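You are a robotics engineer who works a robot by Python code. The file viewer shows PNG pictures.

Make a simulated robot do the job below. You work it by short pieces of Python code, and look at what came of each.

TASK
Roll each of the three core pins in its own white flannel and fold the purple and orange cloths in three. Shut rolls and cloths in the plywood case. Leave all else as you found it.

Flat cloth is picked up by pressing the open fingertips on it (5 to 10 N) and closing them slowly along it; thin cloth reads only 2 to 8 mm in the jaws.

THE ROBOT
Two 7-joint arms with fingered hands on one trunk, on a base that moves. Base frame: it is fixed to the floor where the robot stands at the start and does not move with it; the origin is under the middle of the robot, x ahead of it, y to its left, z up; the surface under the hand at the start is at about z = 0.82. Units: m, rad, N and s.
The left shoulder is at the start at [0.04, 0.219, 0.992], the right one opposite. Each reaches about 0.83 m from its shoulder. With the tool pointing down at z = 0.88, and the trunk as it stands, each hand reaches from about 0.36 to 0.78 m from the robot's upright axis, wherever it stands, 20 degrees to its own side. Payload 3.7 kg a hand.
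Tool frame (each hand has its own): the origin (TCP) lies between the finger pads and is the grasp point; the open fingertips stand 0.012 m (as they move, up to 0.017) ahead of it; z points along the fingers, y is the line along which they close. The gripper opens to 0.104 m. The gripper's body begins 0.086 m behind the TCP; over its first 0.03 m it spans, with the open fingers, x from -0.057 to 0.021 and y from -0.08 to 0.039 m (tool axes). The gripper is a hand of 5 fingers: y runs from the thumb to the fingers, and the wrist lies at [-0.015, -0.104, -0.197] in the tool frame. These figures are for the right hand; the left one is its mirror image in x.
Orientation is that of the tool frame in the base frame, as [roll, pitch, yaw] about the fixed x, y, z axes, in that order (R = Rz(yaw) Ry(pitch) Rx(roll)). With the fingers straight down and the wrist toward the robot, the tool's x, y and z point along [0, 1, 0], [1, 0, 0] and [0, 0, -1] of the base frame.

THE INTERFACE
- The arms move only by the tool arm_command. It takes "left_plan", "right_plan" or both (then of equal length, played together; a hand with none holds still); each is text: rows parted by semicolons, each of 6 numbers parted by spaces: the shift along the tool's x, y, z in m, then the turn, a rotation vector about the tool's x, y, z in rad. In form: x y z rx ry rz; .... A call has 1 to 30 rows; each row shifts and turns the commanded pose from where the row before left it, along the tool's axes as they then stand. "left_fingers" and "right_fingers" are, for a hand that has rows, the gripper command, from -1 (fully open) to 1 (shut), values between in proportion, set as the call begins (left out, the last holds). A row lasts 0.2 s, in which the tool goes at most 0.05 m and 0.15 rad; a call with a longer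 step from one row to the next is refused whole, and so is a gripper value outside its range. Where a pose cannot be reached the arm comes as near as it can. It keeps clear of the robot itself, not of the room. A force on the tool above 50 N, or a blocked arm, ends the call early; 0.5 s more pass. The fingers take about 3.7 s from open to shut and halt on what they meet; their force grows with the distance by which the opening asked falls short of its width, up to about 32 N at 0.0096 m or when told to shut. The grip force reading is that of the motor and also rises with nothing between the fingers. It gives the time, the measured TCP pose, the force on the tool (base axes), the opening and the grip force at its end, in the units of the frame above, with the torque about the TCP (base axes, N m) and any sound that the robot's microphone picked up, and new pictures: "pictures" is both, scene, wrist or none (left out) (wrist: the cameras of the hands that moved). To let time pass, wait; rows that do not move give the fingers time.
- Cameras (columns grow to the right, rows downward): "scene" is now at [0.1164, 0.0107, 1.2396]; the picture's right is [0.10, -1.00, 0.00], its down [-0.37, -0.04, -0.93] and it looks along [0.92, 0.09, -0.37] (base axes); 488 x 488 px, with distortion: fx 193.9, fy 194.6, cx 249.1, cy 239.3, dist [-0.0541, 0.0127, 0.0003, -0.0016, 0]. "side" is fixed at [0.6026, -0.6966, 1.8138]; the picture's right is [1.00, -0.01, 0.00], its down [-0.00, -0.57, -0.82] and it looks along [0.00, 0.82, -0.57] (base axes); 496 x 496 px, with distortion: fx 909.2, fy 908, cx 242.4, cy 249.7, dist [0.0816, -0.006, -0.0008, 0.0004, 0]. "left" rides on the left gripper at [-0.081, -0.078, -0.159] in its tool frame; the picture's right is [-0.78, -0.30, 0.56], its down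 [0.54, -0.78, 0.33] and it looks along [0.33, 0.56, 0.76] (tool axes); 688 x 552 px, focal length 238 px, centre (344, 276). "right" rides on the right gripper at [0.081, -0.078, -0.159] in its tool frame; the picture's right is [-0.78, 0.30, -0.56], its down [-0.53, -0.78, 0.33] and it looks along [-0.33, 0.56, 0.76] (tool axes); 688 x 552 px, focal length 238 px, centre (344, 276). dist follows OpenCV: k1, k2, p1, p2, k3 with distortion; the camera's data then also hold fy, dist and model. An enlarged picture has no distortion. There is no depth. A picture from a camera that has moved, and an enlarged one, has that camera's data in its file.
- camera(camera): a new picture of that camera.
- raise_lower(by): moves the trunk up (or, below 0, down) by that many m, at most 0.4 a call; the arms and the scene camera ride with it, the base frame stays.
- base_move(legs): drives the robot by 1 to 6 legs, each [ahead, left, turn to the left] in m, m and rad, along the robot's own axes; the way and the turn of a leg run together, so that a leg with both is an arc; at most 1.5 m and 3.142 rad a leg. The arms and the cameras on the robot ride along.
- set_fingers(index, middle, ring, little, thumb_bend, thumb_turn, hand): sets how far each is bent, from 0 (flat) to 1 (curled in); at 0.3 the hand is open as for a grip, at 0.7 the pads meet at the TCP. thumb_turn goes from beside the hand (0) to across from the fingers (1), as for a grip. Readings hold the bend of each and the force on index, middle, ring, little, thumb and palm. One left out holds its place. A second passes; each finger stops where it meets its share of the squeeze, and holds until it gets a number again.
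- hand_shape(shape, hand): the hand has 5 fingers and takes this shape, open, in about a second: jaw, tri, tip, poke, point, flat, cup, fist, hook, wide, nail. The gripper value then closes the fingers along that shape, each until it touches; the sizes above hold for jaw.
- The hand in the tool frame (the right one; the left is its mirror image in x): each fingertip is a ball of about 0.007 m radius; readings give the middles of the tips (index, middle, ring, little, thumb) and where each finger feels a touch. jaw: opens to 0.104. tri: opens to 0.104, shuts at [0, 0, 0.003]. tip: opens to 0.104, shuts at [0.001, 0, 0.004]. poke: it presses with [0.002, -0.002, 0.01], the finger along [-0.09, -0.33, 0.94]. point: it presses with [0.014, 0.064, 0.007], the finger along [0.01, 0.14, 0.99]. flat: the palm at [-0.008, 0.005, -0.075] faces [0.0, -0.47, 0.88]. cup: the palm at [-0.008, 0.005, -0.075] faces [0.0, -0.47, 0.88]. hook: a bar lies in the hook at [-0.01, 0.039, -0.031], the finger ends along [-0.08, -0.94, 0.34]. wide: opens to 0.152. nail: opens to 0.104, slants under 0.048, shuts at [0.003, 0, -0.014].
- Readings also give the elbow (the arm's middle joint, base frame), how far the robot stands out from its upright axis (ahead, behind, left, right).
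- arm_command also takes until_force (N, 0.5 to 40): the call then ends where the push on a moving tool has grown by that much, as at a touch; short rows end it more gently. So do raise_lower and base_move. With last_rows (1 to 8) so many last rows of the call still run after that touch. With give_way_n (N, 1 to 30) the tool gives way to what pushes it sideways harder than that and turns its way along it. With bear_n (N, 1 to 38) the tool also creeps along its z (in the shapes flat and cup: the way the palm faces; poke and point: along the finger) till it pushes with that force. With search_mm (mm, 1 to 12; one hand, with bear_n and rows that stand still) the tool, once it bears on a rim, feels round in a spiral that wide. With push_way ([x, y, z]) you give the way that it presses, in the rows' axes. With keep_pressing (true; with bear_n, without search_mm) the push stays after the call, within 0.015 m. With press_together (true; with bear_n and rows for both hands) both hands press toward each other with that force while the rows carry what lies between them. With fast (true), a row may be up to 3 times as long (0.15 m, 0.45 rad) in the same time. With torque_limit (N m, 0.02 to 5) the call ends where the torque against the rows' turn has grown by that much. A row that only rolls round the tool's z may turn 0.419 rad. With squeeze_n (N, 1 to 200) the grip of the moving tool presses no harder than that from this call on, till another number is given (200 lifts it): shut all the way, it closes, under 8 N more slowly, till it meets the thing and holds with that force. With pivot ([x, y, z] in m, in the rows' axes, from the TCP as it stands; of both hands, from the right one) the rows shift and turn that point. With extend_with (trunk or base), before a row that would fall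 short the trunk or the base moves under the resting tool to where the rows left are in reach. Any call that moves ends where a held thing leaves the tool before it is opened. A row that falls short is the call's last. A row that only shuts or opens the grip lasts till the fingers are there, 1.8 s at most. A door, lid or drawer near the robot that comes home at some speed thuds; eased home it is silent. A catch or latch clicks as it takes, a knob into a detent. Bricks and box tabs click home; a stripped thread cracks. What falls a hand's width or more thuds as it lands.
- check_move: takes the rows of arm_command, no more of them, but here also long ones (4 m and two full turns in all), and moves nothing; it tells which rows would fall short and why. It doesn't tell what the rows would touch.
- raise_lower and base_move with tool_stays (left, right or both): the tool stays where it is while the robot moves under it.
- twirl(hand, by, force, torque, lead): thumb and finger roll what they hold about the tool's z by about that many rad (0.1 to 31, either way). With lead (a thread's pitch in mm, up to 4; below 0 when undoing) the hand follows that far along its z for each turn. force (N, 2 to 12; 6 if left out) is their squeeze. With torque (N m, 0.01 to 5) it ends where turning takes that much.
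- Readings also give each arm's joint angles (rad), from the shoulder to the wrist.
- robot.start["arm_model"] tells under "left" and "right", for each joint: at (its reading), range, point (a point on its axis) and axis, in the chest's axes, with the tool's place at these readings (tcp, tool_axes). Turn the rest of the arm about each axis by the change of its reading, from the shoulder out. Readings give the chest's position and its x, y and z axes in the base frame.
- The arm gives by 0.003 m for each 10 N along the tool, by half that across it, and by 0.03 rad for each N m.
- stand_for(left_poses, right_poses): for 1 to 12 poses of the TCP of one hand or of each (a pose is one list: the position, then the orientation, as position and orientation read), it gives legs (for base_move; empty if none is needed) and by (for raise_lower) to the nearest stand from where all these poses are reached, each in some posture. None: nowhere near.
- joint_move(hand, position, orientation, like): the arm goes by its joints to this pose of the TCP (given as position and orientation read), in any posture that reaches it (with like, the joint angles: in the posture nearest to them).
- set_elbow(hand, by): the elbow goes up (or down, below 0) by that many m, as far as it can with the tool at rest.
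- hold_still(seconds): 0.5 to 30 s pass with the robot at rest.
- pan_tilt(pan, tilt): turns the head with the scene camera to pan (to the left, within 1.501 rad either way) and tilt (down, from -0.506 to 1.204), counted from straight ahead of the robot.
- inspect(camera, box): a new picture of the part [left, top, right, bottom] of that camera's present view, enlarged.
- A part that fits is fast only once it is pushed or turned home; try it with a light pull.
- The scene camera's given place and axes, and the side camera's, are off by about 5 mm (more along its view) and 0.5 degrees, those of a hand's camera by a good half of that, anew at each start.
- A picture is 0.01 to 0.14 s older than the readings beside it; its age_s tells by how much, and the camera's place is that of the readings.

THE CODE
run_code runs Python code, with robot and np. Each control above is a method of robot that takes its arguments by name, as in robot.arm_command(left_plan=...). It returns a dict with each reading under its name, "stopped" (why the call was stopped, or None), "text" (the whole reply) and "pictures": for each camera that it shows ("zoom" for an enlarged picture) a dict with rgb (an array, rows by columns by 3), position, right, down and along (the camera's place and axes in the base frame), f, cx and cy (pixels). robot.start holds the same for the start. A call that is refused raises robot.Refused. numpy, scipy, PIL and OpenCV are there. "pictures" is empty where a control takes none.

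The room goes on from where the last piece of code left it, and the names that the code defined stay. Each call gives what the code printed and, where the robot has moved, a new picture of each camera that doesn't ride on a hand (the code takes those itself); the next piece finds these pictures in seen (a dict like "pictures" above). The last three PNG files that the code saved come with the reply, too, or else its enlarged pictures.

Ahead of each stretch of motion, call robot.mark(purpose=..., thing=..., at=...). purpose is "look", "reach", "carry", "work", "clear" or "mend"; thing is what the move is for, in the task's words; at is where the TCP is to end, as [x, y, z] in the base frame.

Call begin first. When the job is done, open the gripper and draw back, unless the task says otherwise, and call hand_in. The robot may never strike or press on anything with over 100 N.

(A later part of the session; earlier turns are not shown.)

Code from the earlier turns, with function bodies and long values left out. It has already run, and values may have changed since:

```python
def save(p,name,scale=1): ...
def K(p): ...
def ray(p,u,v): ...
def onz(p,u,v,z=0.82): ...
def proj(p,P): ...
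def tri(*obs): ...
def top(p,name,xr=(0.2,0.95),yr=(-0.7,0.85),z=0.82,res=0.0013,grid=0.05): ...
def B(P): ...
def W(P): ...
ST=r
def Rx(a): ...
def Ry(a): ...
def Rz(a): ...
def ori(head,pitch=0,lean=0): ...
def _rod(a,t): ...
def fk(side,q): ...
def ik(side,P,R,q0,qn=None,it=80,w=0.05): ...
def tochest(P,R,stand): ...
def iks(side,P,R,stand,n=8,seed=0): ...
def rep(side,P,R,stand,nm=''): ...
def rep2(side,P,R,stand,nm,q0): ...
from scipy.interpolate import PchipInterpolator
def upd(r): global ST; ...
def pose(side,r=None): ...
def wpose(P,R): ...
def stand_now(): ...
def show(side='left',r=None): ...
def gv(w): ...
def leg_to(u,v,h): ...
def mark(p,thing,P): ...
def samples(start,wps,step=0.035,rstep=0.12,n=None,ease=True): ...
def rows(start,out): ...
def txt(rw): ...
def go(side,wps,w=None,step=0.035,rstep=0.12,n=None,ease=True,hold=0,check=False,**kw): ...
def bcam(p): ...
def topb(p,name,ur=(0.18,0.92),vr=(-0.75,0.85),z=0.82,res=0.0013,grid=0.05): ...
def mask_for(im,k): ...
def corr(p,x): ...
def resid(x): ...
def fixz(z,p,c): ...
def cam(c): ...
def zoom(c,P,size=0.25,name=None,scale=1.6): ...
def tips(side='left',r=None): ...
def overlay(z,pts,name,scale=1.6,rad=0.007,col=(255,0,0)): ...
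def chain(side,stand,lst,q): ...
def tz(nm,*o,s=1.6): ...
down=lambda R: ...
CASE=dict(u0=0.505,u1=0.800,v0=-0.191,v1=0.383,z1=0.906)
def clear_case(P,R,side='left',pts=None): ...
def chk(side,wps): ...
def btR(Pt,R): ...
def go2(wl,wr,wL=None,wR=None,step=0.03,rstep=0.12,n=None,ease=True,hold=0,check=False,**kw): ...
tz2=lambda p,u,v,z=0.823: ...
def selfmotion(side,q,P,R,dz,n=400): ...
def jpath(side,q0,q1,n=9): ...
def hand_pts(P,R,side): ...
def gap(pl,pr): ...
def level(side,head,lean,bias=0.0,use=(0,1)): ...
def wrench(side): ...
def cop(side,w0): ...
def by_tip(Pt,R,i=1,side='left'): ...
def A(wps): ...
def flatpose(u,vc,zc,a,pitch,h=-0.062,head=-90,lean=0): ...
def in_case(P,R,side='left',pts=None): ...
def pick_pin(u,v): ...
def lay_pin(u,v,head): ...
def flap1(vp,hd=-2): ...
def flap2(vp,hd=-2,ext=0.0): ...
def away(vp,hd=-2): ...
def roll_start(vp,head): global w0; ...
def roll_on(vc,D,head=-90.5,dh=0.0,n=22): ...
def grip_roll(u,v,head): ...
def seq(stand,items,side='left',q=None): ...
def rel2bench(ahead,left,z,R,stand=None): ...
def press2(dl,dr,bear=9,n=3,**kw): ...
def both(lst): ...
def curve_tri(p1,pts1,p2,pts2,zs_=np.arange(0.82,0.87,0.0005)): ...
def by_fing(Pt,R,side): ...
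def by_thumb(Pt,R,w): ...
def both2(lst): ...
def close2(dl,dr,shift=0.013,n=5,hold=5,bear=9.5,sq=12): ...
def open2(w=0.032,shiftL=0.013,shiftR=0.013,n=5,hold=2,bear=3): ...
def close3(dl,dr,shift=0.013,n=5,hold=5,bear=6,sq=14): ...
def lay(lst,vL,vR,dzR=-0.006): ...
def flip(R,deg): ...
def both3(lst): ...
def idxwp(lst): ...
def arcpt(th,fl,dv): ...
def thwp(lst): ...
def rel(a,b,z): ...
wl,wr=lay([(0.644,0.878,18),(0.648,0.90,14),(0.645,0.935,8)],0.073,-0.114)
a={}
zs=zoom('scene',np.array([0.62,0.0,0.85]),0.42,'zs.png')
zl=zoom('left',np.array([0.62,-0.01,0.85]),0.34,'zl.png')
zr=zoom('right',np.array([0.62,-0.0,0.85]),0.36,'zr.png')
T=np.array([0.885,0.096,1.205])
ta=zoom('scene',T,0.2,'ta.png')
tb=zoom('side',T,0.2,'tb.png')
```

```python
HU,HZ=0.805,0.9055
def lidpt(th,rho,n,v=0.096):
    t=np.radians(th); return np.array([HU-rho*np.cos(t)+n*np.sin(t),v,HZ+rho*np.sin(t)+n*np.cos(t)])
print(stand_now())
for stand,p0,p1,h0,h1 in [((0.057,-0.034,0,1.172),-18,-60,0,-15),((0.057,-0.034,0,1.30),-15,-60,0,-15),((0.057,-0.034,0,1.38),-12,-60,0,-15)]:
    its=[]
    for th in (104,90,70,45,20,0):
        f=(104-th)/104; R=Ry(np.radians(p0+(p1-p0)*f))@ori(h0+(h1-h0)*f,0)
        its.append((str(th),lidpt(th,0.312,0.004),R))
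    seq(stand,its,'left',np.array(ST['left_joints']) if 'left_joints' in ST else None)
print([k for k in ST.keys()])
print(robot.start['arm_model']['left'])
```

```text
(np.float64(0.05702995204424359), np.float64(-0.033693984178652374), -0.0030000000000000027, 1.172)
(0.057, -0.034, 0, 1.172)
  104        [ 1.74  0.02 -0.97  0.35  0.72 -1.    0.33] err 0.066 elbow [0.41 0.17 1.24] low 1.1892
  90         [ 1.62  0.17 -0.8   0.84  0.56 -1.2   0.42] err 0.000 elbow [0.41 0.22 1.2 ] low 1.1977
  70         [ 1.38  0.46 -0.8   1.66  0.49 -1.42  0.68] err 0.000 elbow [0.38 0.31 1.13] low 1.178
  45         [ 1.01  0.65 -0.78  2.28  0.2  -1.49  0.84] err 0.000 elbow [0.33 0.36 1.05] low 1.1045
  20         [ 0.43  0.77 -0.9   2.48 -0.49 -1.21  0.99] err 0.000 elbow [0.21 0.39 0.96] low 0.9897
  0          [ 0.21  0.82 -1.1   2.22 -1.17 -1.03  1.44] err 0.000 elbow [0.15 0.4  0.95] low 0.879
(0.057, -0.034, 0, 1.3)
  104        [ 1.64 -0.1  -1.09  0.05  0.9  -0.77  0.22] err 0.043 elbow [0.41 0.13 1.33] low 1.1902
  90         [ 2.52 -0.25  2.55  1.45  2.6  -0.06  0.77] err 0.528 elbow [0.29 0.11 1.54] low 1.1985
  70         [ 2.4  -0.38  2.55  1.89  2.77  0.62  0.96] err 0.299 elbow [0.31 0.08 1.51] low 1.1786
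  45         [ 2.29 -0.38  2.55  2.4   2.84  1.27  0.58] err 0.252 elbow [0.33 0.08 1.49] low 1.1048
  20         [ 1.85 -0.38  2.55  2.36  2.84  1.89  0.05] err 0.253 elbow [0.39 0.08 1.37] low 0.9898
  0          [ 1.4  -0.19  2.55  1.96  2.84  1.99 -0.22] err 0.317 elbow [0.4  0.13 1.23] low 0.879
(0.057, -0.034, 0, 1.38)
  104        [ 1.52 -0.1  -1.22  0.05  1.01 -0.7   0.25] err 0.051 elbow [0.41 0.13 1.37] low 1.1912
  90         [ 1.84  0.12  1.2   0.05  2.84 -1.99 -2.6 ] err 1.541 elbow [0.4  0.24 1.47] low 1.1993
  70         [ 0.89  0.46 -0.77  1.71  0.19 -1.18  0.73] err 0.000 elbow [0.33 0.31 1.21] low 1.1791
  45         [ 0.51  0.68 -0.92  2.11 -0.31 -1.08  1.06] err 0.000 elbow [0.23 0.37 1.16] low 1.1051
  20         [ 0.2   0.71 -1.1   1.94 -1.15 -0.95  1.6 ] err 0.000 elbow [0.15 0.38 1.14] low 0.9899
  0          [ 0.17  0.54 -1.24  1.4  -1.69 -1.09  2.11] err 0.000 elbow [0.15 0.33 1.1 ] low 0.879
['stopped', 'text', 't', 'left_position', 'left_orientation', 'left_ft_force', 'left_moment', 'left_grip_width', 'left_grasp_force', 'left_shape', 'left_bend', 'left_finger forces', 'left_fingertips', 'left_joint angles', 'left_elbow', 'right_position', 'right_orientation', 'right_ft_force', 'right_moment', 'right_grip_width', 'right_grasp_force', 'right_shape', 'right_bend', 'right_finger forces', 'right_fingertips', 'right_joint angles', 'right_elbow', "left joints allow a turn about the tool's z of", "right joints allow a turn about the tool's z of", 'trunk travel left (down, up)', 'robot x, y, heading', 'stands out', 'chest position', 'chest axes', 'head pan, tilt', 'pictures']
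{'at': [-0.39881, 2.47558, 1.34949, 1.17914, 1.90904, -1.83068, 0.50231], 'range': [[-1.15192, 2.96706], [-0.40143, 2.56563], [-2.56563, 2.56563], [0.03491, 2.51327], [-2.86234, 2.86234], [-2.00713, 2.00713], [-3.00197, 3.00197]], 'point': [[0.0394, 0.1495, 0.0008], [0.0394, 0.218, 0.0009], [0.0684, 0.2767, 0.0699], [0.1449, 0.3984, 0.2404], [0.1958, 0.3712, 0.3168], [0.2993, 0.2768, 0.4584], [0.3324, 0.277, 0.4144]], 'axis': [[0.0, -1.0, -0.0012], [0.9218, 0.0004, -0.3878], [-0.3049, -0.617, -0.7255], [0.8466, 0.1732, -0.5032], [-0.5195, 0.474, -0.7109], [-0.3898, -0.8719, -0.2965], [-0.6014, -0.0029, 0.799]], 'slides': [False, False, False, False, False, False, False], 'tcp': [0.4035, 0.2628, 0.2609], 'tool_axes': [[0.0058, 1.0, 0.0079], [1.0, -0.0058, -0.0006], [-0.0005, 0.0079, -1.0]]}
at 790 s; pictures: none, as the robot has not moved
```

```python
print(ST['stands out'], ST['trunk travel left (down, up)'], ST['chest position'])
print(ST['text'][-1500:])
ps=[]
for th in (104,90,70,45,20,0):
    f=(104-th)/104; R=Ry(np.radians(-18+(-60+18)*f))@ori(-15*f,0)
    w=wpose(lidpt(th,0.312,0.004),R); ps.append(w)
print(ps[0])
def flat(w): 
    return [float(x) for x in (list(w['position'])+list(w['orientation']) if isinstance(w,dict) else np.concatenate([np.ravel(a) for a in w]))]
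print(robot.stand_for(left_poses=[flat(w) for w in ps])['text'])
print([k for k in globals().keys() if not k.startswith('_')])
```

```text
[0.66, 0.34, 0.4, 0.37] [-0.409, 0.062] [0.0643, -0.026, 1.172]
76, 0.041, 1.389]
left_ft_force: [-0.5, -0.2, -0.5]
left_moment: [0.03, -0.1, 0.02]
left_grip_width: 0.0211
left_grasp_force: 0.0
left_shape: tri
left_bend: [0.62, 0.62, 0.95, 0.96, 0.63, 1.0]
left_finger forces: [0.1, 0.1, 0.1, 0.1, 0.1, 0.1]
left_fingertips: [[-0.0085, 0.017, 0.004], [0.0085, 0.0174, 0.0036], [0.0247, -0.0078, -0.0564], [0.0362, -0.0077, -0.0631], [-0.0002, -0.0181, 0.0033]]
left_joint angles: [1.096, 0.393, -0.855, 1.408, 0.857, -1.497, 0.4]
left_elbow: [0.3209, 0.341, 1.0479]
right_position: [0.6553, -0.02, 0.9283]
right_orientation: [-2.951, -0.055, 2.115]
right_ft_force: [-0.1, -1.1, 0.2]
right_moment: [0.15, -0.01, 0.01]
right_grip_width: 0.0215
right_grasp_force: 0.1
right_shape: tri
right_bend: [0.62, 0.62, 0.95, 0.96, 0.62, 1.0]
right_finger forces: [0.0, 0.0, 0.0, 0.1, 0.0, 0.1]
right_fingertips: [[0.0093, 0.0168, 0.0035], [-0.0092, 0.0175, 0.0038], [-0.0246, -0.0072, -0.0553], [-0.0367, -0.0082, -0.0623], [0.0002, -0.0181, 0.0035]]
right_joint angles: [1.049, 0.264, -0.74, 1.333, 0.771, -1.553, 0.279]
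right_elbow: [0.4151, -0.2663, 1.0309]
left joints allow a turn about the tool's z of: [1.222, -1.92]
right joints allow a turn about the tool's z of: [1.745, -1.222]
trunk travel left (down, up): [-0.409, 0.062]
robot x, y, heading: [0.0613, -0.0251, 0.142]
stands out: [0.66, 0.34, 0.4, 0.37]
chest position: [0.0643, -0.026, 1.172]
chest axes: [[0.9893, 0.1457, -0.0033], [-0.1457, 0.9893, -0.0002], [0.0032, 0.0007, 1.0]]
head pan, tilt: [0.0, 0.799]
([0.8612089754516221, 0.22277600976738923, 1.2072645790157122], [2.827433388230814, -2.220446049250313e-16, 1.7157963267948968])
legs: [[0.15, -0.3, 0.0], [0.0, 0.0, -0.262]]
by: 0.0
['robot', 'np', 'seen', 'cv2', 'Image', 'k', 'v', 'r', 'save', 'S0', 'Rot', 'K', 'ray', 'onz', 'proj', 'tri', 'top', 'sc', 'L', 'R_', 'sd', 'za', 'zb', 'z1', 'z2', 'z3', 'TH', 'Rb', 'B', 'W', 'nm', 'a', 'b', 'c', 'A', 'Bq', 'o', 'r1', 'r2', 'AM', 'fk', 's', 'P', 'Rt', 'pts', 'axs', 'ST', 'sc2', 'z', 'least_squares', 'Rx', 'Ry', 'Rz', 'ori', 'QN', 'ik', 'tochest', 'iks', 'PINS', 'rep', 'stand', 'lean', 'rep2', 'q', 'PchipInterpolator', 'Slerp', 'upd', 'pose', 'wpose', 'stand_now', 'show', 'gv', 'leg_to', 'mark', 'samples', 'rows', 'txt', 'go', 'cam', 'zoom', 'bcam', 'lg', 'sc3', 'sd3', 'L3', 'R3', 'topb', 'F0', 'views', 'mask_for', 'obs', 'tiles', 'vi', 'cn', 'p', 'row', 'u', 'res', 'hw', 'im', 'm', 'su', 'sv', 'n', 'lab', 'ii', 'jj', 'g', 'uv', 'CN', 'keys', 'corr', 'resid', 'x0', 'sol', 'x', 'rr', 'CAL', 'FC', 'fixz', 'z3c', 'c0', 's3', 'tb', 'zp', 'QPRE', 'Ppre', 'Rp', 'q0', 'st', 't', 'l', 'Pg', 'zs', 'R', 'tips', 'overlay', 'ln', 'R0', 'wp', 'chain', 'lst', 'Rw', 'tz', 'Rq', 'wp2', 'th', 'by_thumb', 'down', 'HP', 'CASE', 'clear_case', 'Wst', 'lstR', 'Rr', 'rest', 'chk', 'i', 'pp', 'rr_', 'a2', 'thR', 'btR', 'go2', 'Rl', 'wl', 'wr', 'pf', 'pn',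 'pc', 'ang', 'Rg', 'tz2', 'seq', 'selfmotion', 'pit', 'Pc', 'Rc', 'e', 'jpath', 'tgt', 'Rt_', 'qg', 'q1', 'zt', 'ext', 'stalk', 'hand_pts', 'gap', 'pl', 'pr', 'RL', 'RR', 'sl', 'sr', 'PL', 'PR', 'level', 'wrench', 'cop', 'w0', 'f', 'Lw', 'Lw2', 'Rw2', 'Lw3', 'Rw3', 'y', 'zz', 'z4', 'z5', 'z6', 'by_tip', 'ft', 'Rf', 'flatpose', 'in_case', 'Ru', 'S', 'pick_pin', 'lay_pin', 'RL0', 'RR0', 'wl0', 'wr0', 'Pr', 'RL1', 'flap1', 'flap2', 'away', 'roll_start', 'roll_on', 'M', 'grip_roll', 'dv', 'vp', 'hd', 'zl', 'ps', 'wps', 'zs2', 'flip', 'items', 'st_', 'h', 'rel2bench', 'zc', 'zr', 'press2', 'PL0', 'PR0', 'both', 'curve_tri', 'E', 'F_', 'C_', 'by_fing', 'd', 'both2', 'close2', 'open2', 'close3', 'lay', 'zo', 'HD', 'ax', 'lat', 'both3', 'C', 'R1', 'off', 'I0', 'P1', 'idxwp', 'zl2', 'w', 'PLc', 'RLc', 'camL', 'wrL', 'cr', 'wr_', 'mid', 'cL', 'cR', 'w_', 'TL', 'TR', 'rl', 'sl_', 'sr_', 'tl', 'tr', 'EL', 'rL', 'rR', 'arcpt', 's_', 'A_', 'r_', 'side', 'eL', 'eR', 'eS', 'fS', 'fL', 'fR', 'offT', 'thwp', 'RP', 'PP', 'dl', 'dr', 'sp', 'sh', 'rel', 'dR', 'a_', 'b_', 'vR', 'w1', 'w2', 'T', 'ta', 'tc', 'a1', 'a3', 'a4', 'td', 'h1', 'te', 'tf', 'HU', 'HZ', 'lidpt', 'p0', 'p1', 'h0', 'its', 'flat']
at 790 s; pictures: scene, side
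```

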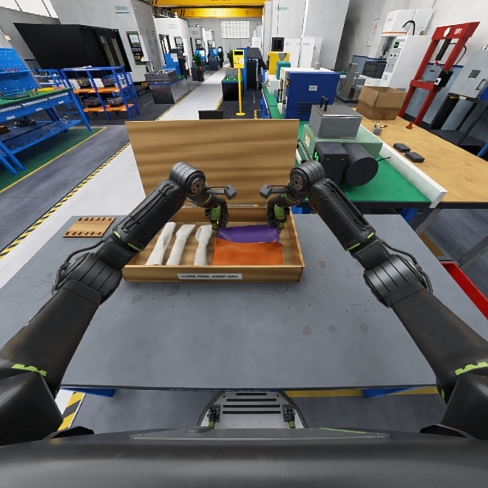

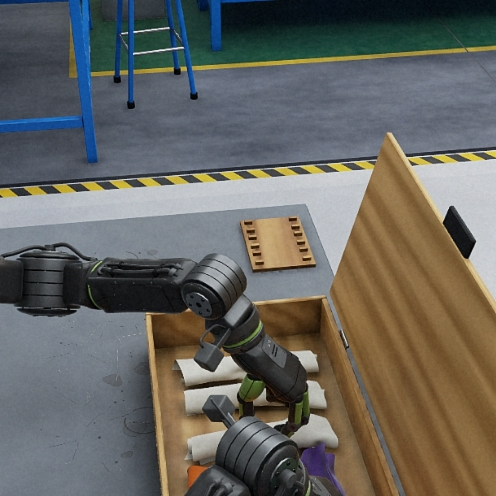

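```python
print([B(onz(seen['scene'],250,y,0.82)).round(3) for y in (388,405,432)])
DD=0.031
THS=[104,90,75,55,30,12,0]; PIT=[-28,-26,-28,-38,-52,-60,-65]; RHO=[0.292,0.301,0.310,0.313,0.315,0.316,0.317]
def fork(th,head=0,dn=0,drho=0):
    p=float(PchipInterpolator(THS[::-1],PIT[::-1])(min(max(th,0),104))); rho=float(PchipInterpolator(THS[::-1],RHO[::-1])(min(max(th,0),104)))
    R=Ry(np.radians(p))@ori(head,0)
    return lidpt(th,rho+drho,-0.007+dn)-R@np.array([0,-DD/2,0.0033]),R
print(fork(104)[0],fork(104)[1][:,1],fork(104)[1][:,2],fork(0)[0])
lim=np.array(robot.start['arm_model']['left']['range'])
def test(stand,head=0,verbose=False):
    q=np.array([1.4,0.2,-0.9,0.9,0.6,-1.0,0.4]); worst=0;out=[]
    for th in (104,90,75,55,40,30,20,10,0):
        P,R=fork(th,head); Pc,Rc=tochest(P,R,stand)
        q,e,pts=ik('left',Pc,Rc,q,np.array([0.7,0.7,-0.8,1.4,0,0,0]),it=120); worst=max(worst,e); out.append(q.copy())
        if verbose: print(th,q.round(2),round(e,3),(Rz(stand[2])@pts[3]+[stand[0],stand[1],stand[3]]).round(2))
    out=np.array(out); return round(worst,3),out[:,3].min().round(2),out[:,3].max().round(2)
for stand in [(0.10,-0.034,0,1.225),(0.10,0.0,0,1.225),(0.085,-0.034,-0.12,1.225),(0.075,0.0,-0.2,1.225),(0.085,0.02,-0.2,1.225),(0.085,0.02,-0.2,1.172),(0.057,0.0,-0.3,1.225)]:
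    print(stand,test(stand,0),test(stand,8))
```

```text
[array([ 0.222, -0.037,  0.82 ]), array([ 0.19 , -0.037,  0.82 ]), array([ 0.145, -0.038,  0.82 ])]
[0.881 0.096 1.201] [0.883 0.    0.469] [ 0.469  0.    -0.883] [0.492 0.096 0.914]
(0.1, -0.034, 0, 1.225) (np.float64(0.025), np.float64(0.87), np.float64(2.49)) (np.float64(0.014), np.float64(0.86), np.float64(2.49))
(0.1, 0.0, 0, 1.225) (np.float64(0.0), np.float64(0.82), np.float64(2.48)) (np.float64(0.0), np.float64(0.8), np.float64(2.46))
(0.085, -0.034, -0.12, 1.225) (np.float64(0.052), np.float64(0.97), np.float64(2.49)) (np.float64(0.041), np.float64(0.96), np.float64(2.49))
(0.075, 0.0, -0.2, 1.225) (np.float64(0.037), np.float64(0.98), np.float64(2.49)) (np.float64(0.023), np.float64(0.98), np.float64(2.49))
(0.085, 0.02, -0.2, 1.225) (np.float64(0.03), np.float64(1.03), np.float64(2.49)) (np.float64(0.014), np.float64(1.02), np.float64(2.49))
(0.085, 0.02, -0.2, 1.172) (np.float64(0.086), np.float64(0.93), np.float64(2.49)) (np.float64(0.066), np.float64(0.92), np.float64(2.49))
(0.057, 0.0, -0.3, 1.225) (np.float64(0.051), np.float64(1.01), np.float64(2.49)) (np.float64(0.037), np.float64(1.01), np.float64(2.49))
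at 790 s; pictures: none, as the robot has not moved
```

```python
for stand in [(0.085,0.0,0,1.225),(0.09,0.01,0,1.225),(0.09,0.03,0,1.225),(0.08,-0.034,0,1.225),(0.08,0.0,0,1.225)]:
    print(stand,test(stand,0),test(stand,6))
test((0.09,0.015,0,1.225),0,True)
```

```text
(0.085, 0.0, 0, 1.225) (np.float64(0.0), np.float64(0.66), np.float64(2.44)) (np.float64(0.0), np.float64(0.65), np.float64(2.43))
(0.09, 0.01, 0, 1.225) (np.float64(0.0), np.float64(0.69), np.float64(2.44)) (np.float64(0.0), np.float64(0.68), np.float64(2.42))
(0.09, 0.03, 0, 1.225) (np.float64(0.0), np.float64(0.64), np.float64(2.4)) (np.float64(0.0), np.float64(0.62), np.float64(2.38))
(0.08, -0.034, 0, 1.225) (np.float64(0.0), np.float64(0.66), np.float64(2.47)) (np.float64(0.0), np.float64(0.66), np.float64(2.46))
(0.08, 0.0, 0, 1.225) (np.float64(0.0), np.float64(0.59), np.float64(2.43)) (np.float64(0.0), np.float64(0.58), np.float64(2.41))
104 [ 1.53  0.04 -0.87  0.68  0.41 -0.96  0.59] 0.0 [0.45 0.23 1.23]
90 [ 1.44  0.19 -0.84  1.18  0.39 -1.29  0.68] 0.0 [0.44 0.28 1.2 ]
75 [ 1.37  0.35 -0.9   1.63  0.4  -1.51  0.86] 0.0 [0.43 0.33 1.18]
55 [ 1.06  0.42 -0.87  2.16  0.07 -1.68  0.95] 0.0 [0.39 0.35 1.09]
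40 [ 0.52  0.28 -0.76  2.4  -0.45 -1.52  0.72] 0.0 [0.3  0.31 0.97]
30 [ 0.34  0.41 -0.92  2.43 -0.74 -1.37  0.92] 0.0 [0.24 0.34 0.95]
20 [ 0.21  0.51 -1.06  2.35 -1.05 -1.27  1.19] 0.0 [0.2  0.37 0.95]
10 [ 0.12  0.56 -1.14  2.19 -1.33 -1.22  1.47] 0.0 [0.17 0.39 0.95]
0 [ 0.08  0.54 -1.18  1.96 -1.55 -1.23  1.73] 0.0 [0.16 0.38 0.95]
at 790 s; pictures: none, as the robot has not moved
```

```python
mark("reach","plywood case lid",np.array([0.872,0.096,1.232]))
upd(robot.raise_lower(by=0.053)); upd(robot.base_move(legs=[leg_to(0.088,0.005,0)])); show('left'); show('right')
Pg,Rg=fork(104)
pl,rl=pose('left'); pr,rr=pose('right')
wl=[(pl+[0.01,0,0.08],ori(-14,0)),(np.array([0.75,0.10,1.19]),ori(-5,-18)),(np.array([0.83,0.096,1.243]),ori(0,-27)),(np.array([0.868,0.096,1.238]),Rg)]
wr=[(pr+[-0.04,-0.03,0.03],ori(21,8)),(np.array([0.54,-0.21,1.03]),ori(15,0)),(np.array([0.45,-0.30,1.02]),ori(10,-10))]
n=17
sl_=samples(pose('left'),wl,0.03,0.12,n,True); sr_=samples(pose('right'),wr,0.03,0.12,n,True)
print([gap(a,b)[0] for a,b in zip(sl_,sr_)]); print([in_case(*a,'left')['lid'] for a in sl_])
print(go2(wl,wr,n=n,check=True))
```

```text
left t 793.2 stop: None P [0.676 0.116 0.987] y [ 0.933 -0.32  -0.165] z [-0.17   0.012 -0.985] F [-0.8 -0.2 -0.7] w 0.0211 g 0.1 ff [0.0, 0.1, 0.0, 0.0, 0.1, 0.1]
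    q [ 1.1   0.4  -0.86  1.41  0.86 -1.5   0.4 ] elbow [0.397 0.332 1.101] stand [0.091 0.002 0.008 1.225]
right t 793.2 stop: None P [ 0.677 -0.072  0.981] y [ 0.899  0.396 -0.186] z [-0.192 -0.026 -0.981] F [-0. -1.  0.] w 0.0215 g 0.1 ff [0.1, 0.0, 0.0, 0.0, 0.1, 0.0]
    q [ 1.05  0.27 -0.75  1.34  0.78 -1.54  0.29] elbow [ 0.404 -0.286  1.085] stand [0.091 0.002 0.008 1.225]
[0.041, 0.048, 0.058, 0.075, 0.096, 0.119, 0.143, 0.169, 0.196, 0.224, 0.255, 0.29, 0.327, 0.364, 0.392, 0.415, 0.428]
[0.085, 0.089, 0.095, 0.099, 0.102, 0.103, 0.102, 0.099, 0.094, 0.089, 0.081, 0.071, 0.058, 0.041, 0.021, 0.002, -0.008]
every row is in reach
left fingertips at the last pose, as now bent (base frame): [[0.862, 0.212, 1.243], [0.86, 0.23, 1.243], [0.808, 0.239, 1.285], [0.803, 0.249, 1.29], [0.83, 0.216, 1.228]]
right fingertips at the last pose, as now bent (base frame): [[0.501, -0.219, 1.019], [0.507, -0.237, 1.019], [0.48, -0.262, 1.073], [0.481, -0.275, 1.079], [0.471, -0.239, 1.014]]
at 793 s; pictures: scene, side
```

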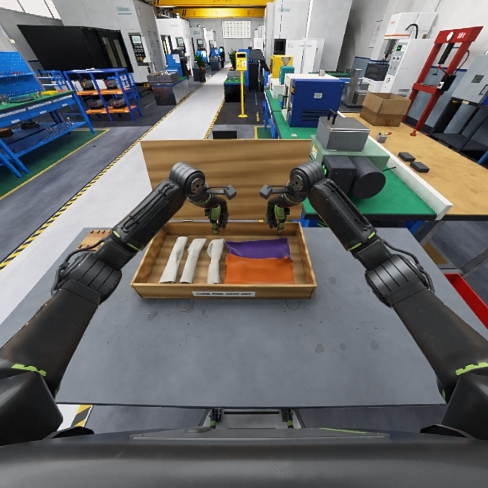

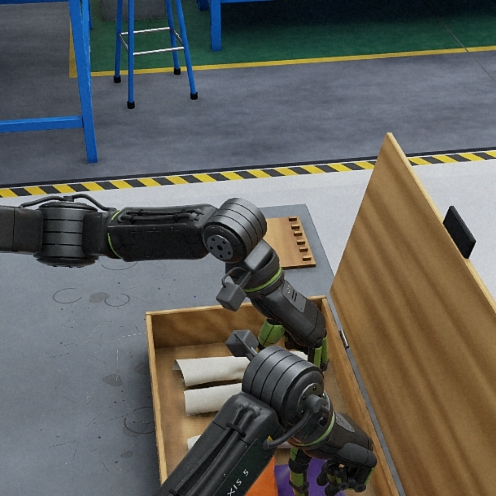

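```python
mark("reach","plywood case lid",wl[-1][0])
go2(wl,wr,n=n,wL=0.05,wR=0.104)
t=tips('left'); print(t)
T=np.array([0.875,0.096,1.22])
ta=zoom('left',T,0.16,'ta.png'); tb=zoom('side',T,0.2,'tb.png'); tc=zoom('scene',np.array([0.65,0.09,0.85]),0.56,'tc.png')
```

```text
left t 797.1 stop: None P [0.868 0.092 1.239] y [ 0.883 -0.003  0.469] z [ 0.469  0.004 -0.883] F [-0.5  1.1  0.8] w 0.0492 g 0.0 ff [0.0, 0.0, 0.0, 0.1, 0.1, 0.0]
    q [ 1.58  0.06 -0.84  0.74  0.43 -1.05  0.55] elbow [0.443 0.229 1.241] stand [0.091 0.002 0.008 1.225]
     ["left joints allow a turn about the tool's z of: [0.698, -0.524]", "right joints allow a turn about the tool's z of: [0.0, -4.014]"]
right t 797.1 stop: None P [ 0.449 -0.304  1.019] y [0.97  0.172 0.172] z [ 0.169  0.032 -0.985] F [0.1 0.9 0.2] w 0.1031 g 0.1 ff [0.1, 0.0, 0.0, 0.0, 0.0, 0.0]
    q [-0.33  1.03  0.47  2.52  0.95 -1.29  0.46] elbow [ 0.096 -0.492  1.073] stand [0.091 0.002 0.008 1.225]
     ["left joints allow a turn about the tool's z of: [0.698, -0.524]", "right joints allow a turn about the tool's z of: [0.0, -4.014]"]
[[0.898 0.083 1.251]
 [0.898 0.102 1.251]
 [0.834 0.117 1.286]
 [0.831 0.128 1.292]
 [0.84  0.093 1.222]]
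at 797 s; pictures: scene, side, ta.png, tb.png, tc.png
```

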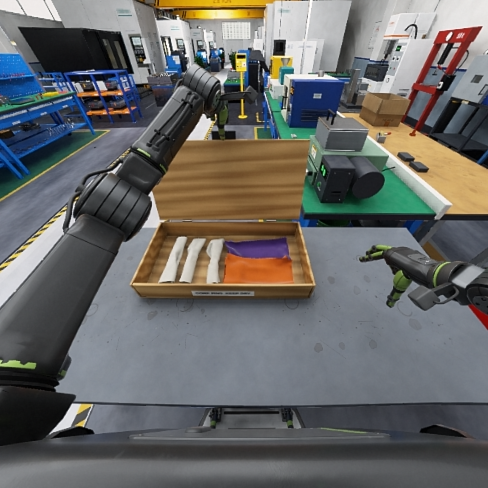

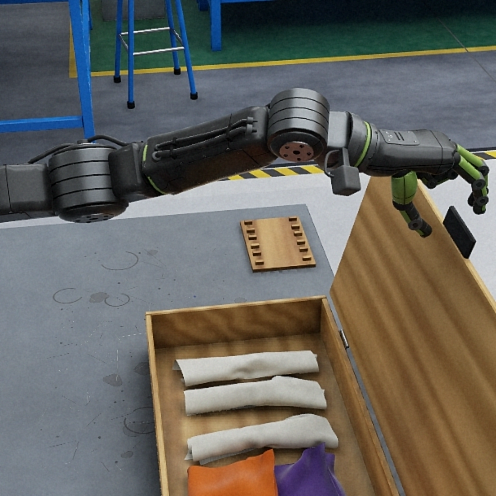

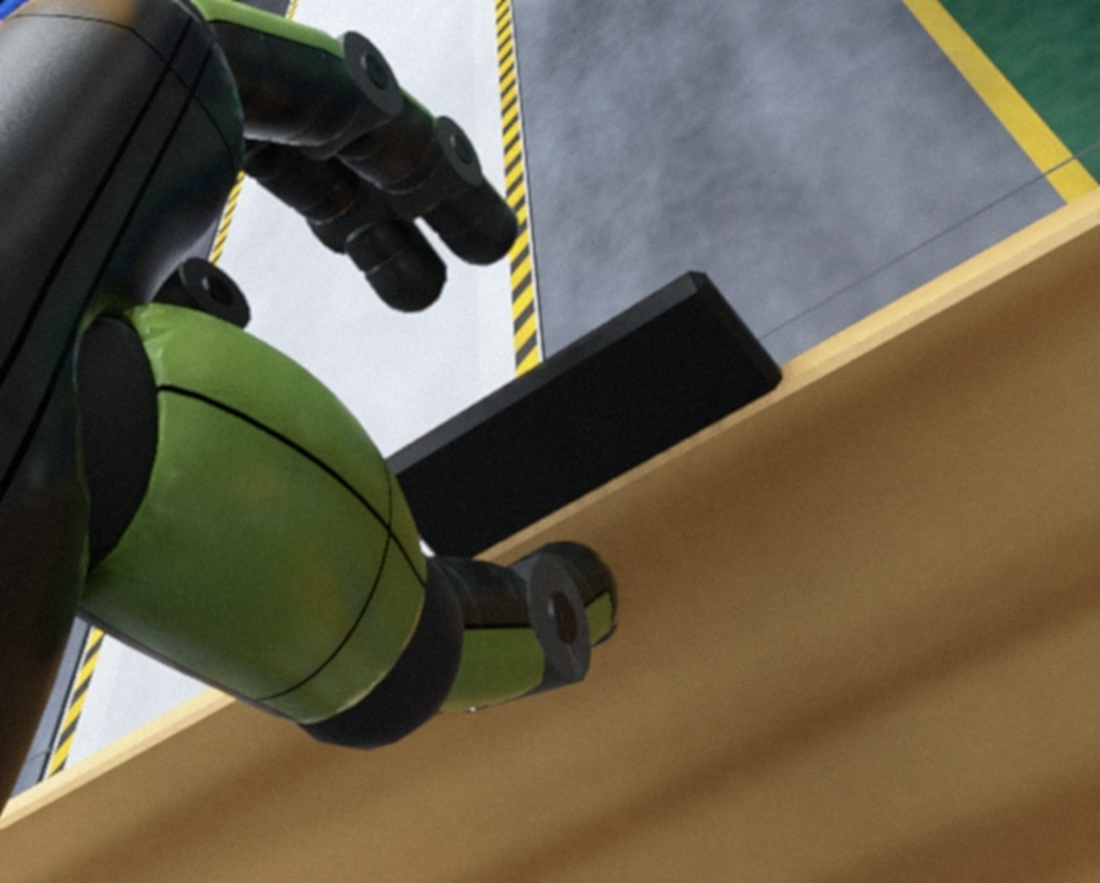

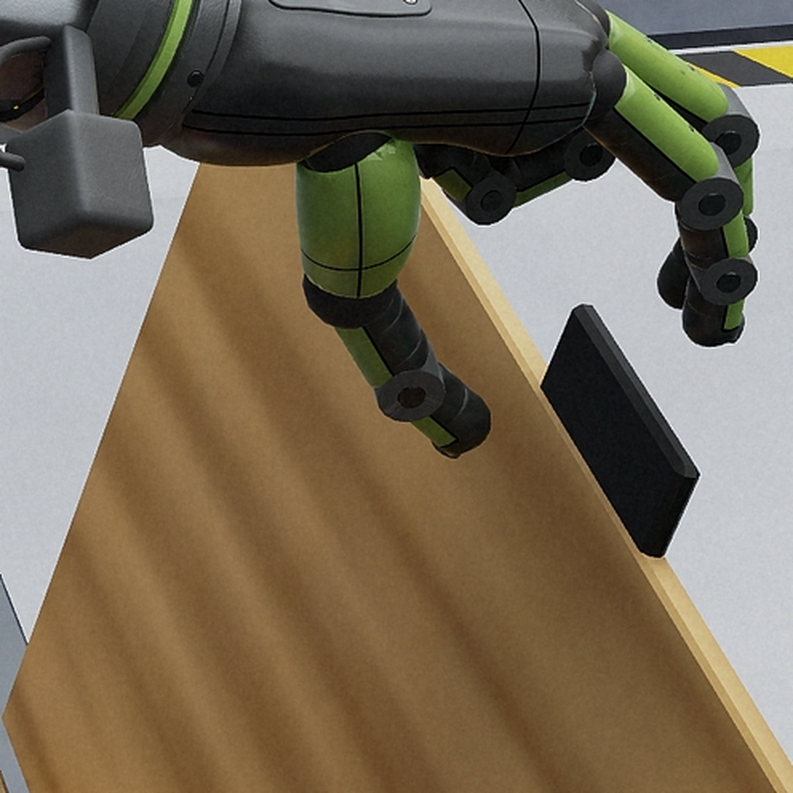

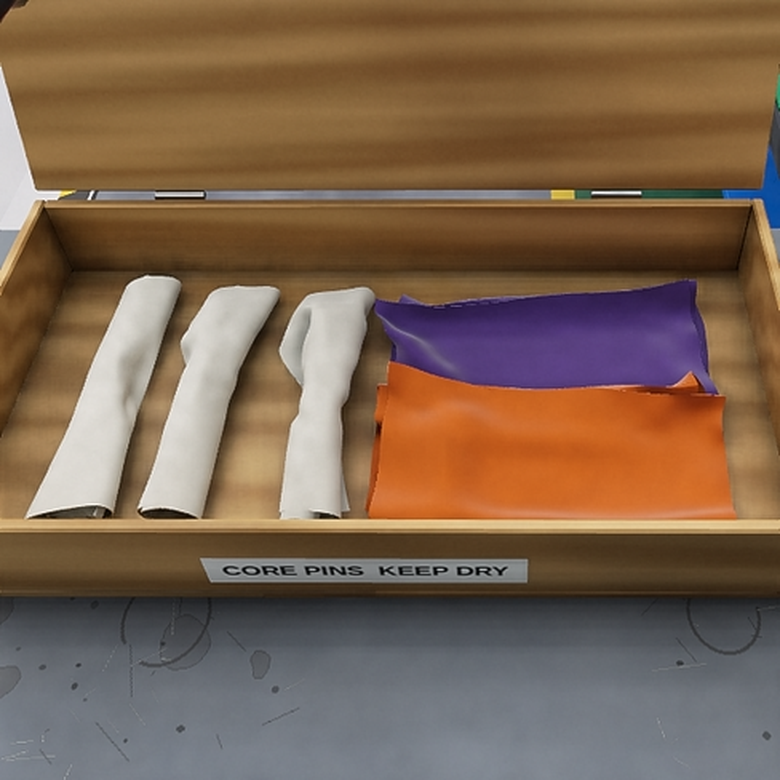

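```python
c=tz('tab TR',(ta,698,279),(tb,690,473)); b=tz('tab BR',(ta,775,380),(tb,652,553))
th_=tz('thumb',(ta,565,596),(tb,460,426)); ix=tz('index',(ta,477,225),(tb,713,316))
o=((t[4]-th_)+(t[0]-ix))/2; print(o,t[4]-th_,t[0]-ix); print(c+o,b+o)
print(lidpt(104,0.326,0.004),lidpt(104,0.301,0.004))
```

```text
tab TR [0.888 0.059 1.223] [0.002, 0.002]
tab BR [0.882 0.059 1.199] [0.0018, 0.0018]
thumb [0.844 0.098 1.215] [0.0022, 0.0022]
index [0.9   0.087 1.25 ] [0.0024, 0.0024]
[-0.003 -0.004  0.003] [-0.004 -0.005  0.006] [-0.002 -0.004  0.   ]
[0.886 0.055 1.226] [0.88  0.055 1.203]
[0.888 0.096 1.221] [0.882 0.096 1.197]
at 797 s; pictures: none, as the robot has not moved
```

```python
HU,HZ=0.803,0.9105
def lidpt(th,rho,n,v=0.094):
    t=np.radians(th); return np.array([HU-rho*np.cos(t)+n*np.sin(t),v,HZ+rho*np.sin(t)+n*np.cos(t)])
Pg,Rg=fork(104); print(Pg)
mark("reach","plywood case lid",Pg)
go('left',[(Pg+[-0.004,0,0.016],Rg),(Pg+[-0.001,0,-0.001],Rg)],w=0.04,n=5)
w0=wrench('left')
go('left',[(Pg+[-0.002,0,-0.001],Rg)],w=0.018,n=2,hold=4,squeeze_n=8)
print(tips('left')[[0,1,4]], ST['left_finger forces'])
ta=zoom('left',T,0.16,'ta.png'); tb=zoom('side',T,0.16,'tb.png')
```

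```text
[0.879 0.094 1.206]
left t 799.2 stop: None P [0.877 0.096 1.204] y [0.883 0.002 0.469] z [ 0.469 -0.003 -0.883] F [-0.5  1.1  1. ] w 0.0402 g 0.0 ff [0.1, 0.0, 0.0, 0.0, 0.1, 0.0]
    q [ 1.52  0.07 -0.84  0.73  0.4  -0.98  0.56] elbow [0.443 0.231 1.223] stand [0.091 0.002 0.008 1.225]
     ["left joints allow a turn about the tool's z of: [0.698, -0.524]"]
left t 800.9 stop: None P [0.877 0.094 1.206] y [0.884 0.001 0.467] z [ 0.467 -0.004 -0.884] F [1.  0.9 2.8] w 0.0163 g 3.7 ff [4.4, 1.1, 0.0, 0.0, 4.1, 0.0]
    q [ 1.52  0.06 -0.84  0.73  0.4  -0.99  0.56] elbow [0.444 0.229 1.224] stand [0.091 0.002 0.008 1.225]
     ["left joints allow a turn about the tool's z of: [0.698, -0.524]"]
[[0.891 0.084 1.209]
 [0.889 0.103 1.208]
 [0.867 0.093 1.198]] [4.4, 1.1, 0.0, 0.0, 4.1, 0.0]
at 801 s; pictures: scene, side, ta.png, tb.png
```

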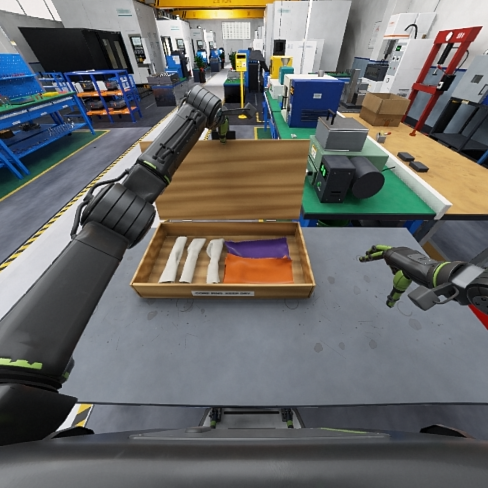

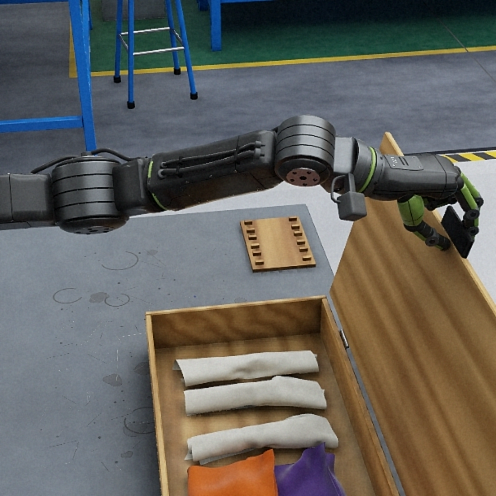

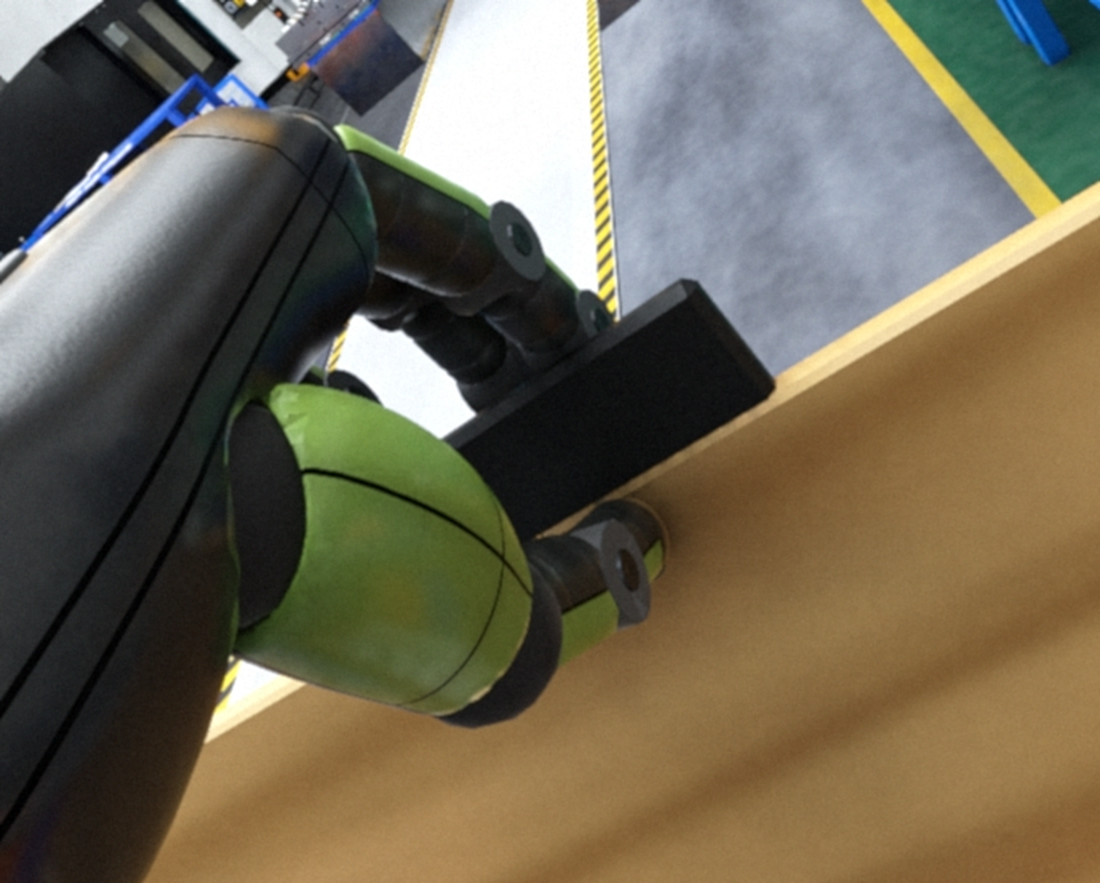

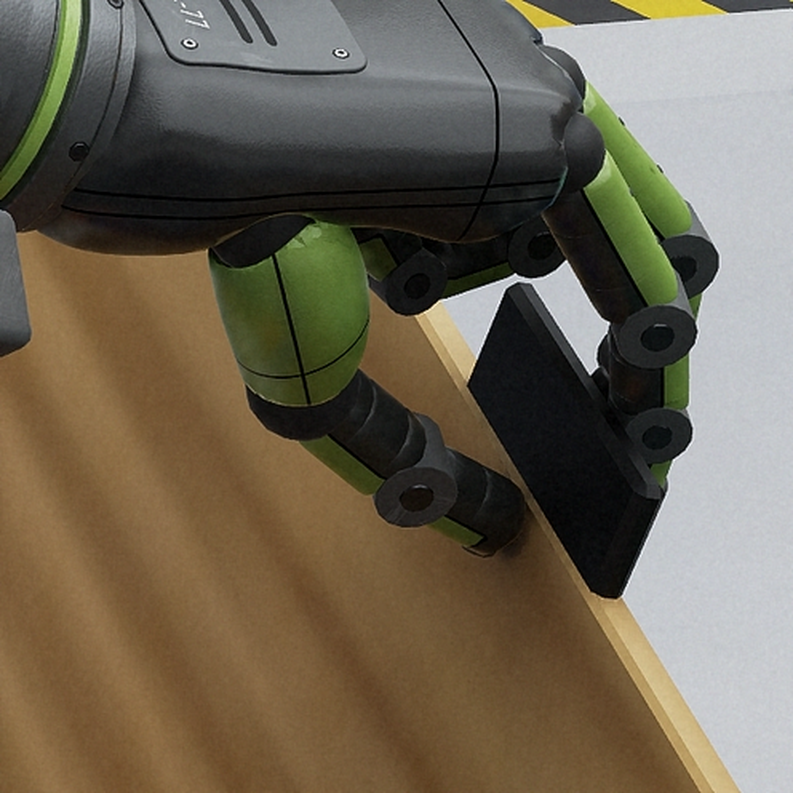

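```python
wp=[fork(th) for th in (99,94,88,82,76,70)]
print(go('left',wp,check=True)[:60])
mark("work","plywood case lid",wp[-1][0])
go('left',wp,n=14)
print(tips('left')[[0,1,4]], ST['left_finger forces'])
T=pose('left')[0]
ta=zoom('left',T,0.16,'ta.png'); tb=zoom('side',T,0.16,'tb.png')
```

```text
every row is in reach
left fingertips at the last pose, as n
left t 802.0 stop: stopped in row 4 (left hand): the held thing left the tool; the commanded pose is now the measured one P [0.838 0.095 1.216] y [0.892 0.001 0.453] z [ 0.452  0.01  -0.892] F [0.2 1.1 0.6] w 0.0191 g 0.1 ff [0.0, 0.5, 0.0, 0.0, 0.0, 0.2]
    q [ 1.48  0.16 -0.87  1.02  0.41 -1.17  0.64] elbow [0.44  0.261 1.21 ] stand [0.091 0.002 0.008 1.225]
     ["left joints allow a turn about the tool's z of: [1.047, -0.873]", 'stopped in row 4 (left hand): the held thing left the tool; the commanded pose is now the measured one']
[[0.856 0.086 1.22 ]
 [0.854 0.103 1.219]
 [0.824 0.095 1.205]] [0.0, 0.5, 0.0, 0.0, 0.0, 0.2]
at 802 s; pictures: scene, side, ta.png, tb.png
```

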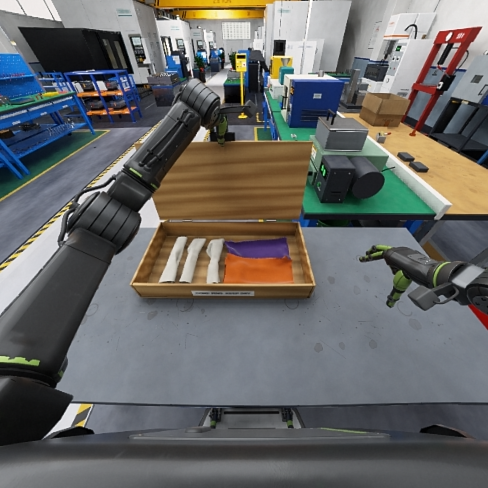

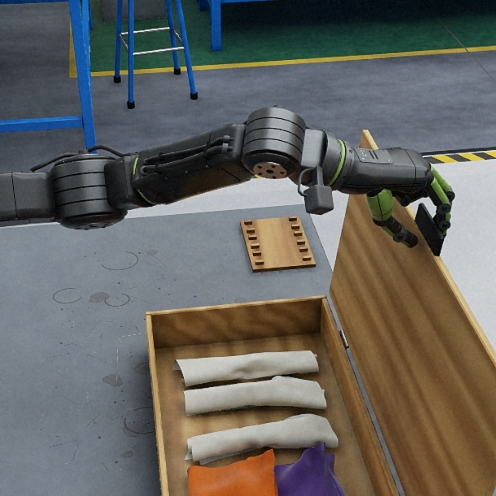

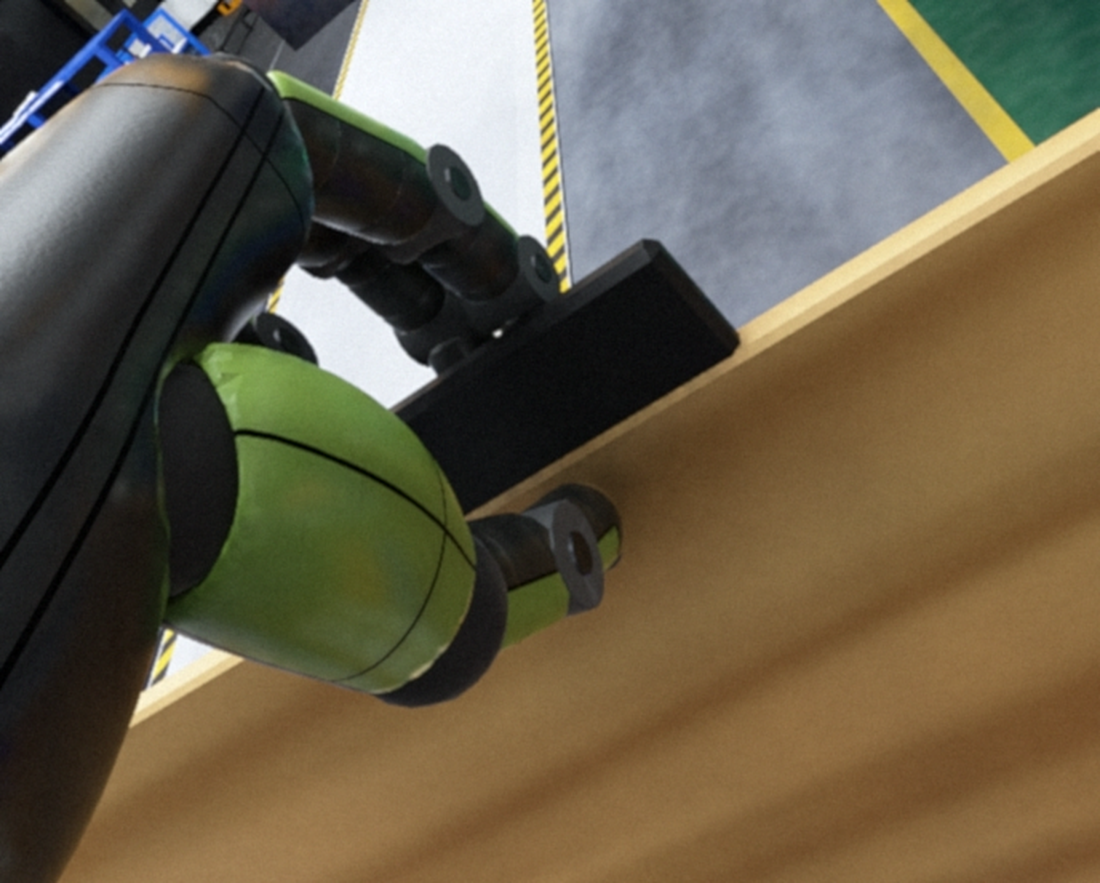

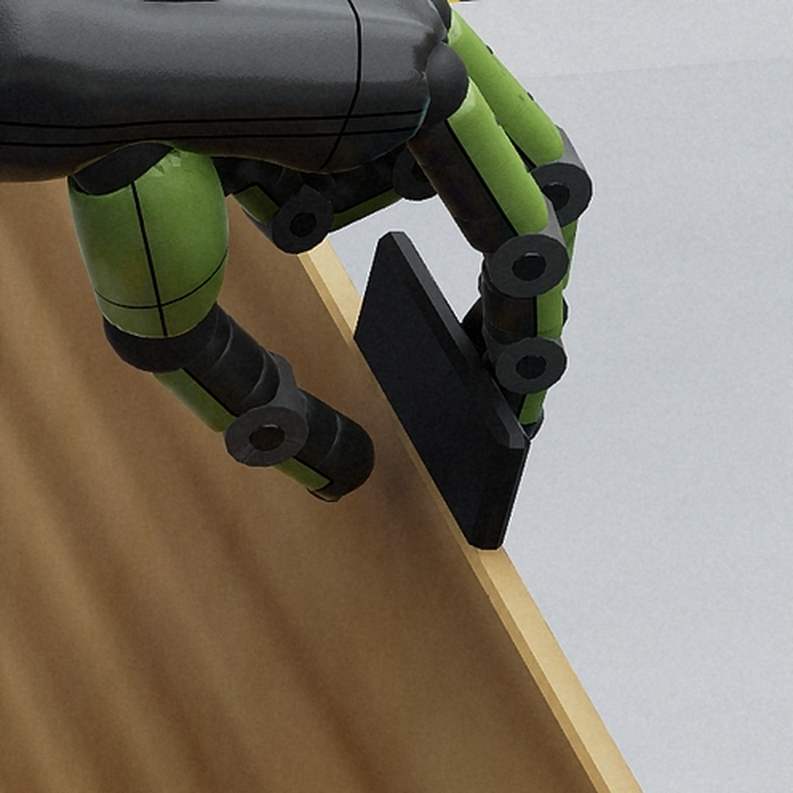

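```python
wp=[fork(th) for th in (92,86,80,73,66,60)]
mark("work","plywood case lid",wp[-1][0])
go('left',wp,n=14)
print(tips('left')[[0,1,4]], ST['left_finger forces'])
T=pose('left')[0]
ta=zoom('left',T,0.16,'ta.png'); tb=zoom('side',T,0.16,'tb.png')
```

```text
left t 805.2 stop: None P [0.651 0.094 1.189] y [ 0.816 -0.     0.577] z [ 0.577 -0.003 -0.816] F [-1.6  1.3 -0.4] w 0.0173 g 0.2 ff [0.0, 0.0, 0.1, 0.0, 1.9, 0.1]
    q [ 1.18  0.45 -0.88  2.06  0.22 -1.64  0.97] elbow [0.401 0.349 1.127] stand [0.091 0.002 0.008 1.225]
     ["left joints allow a turn about the tool's z of: [4.014, -1.047]"]
[[0.666 0.085 1.195]
 [0.666 0.103 1.194]
 [0.637 0.094 1.176]] [0.0, 0.0, 0.1, 0.0, 1.9, 0.1]
at 805 s; pictures: scene, side, ta.png, tb.png
```

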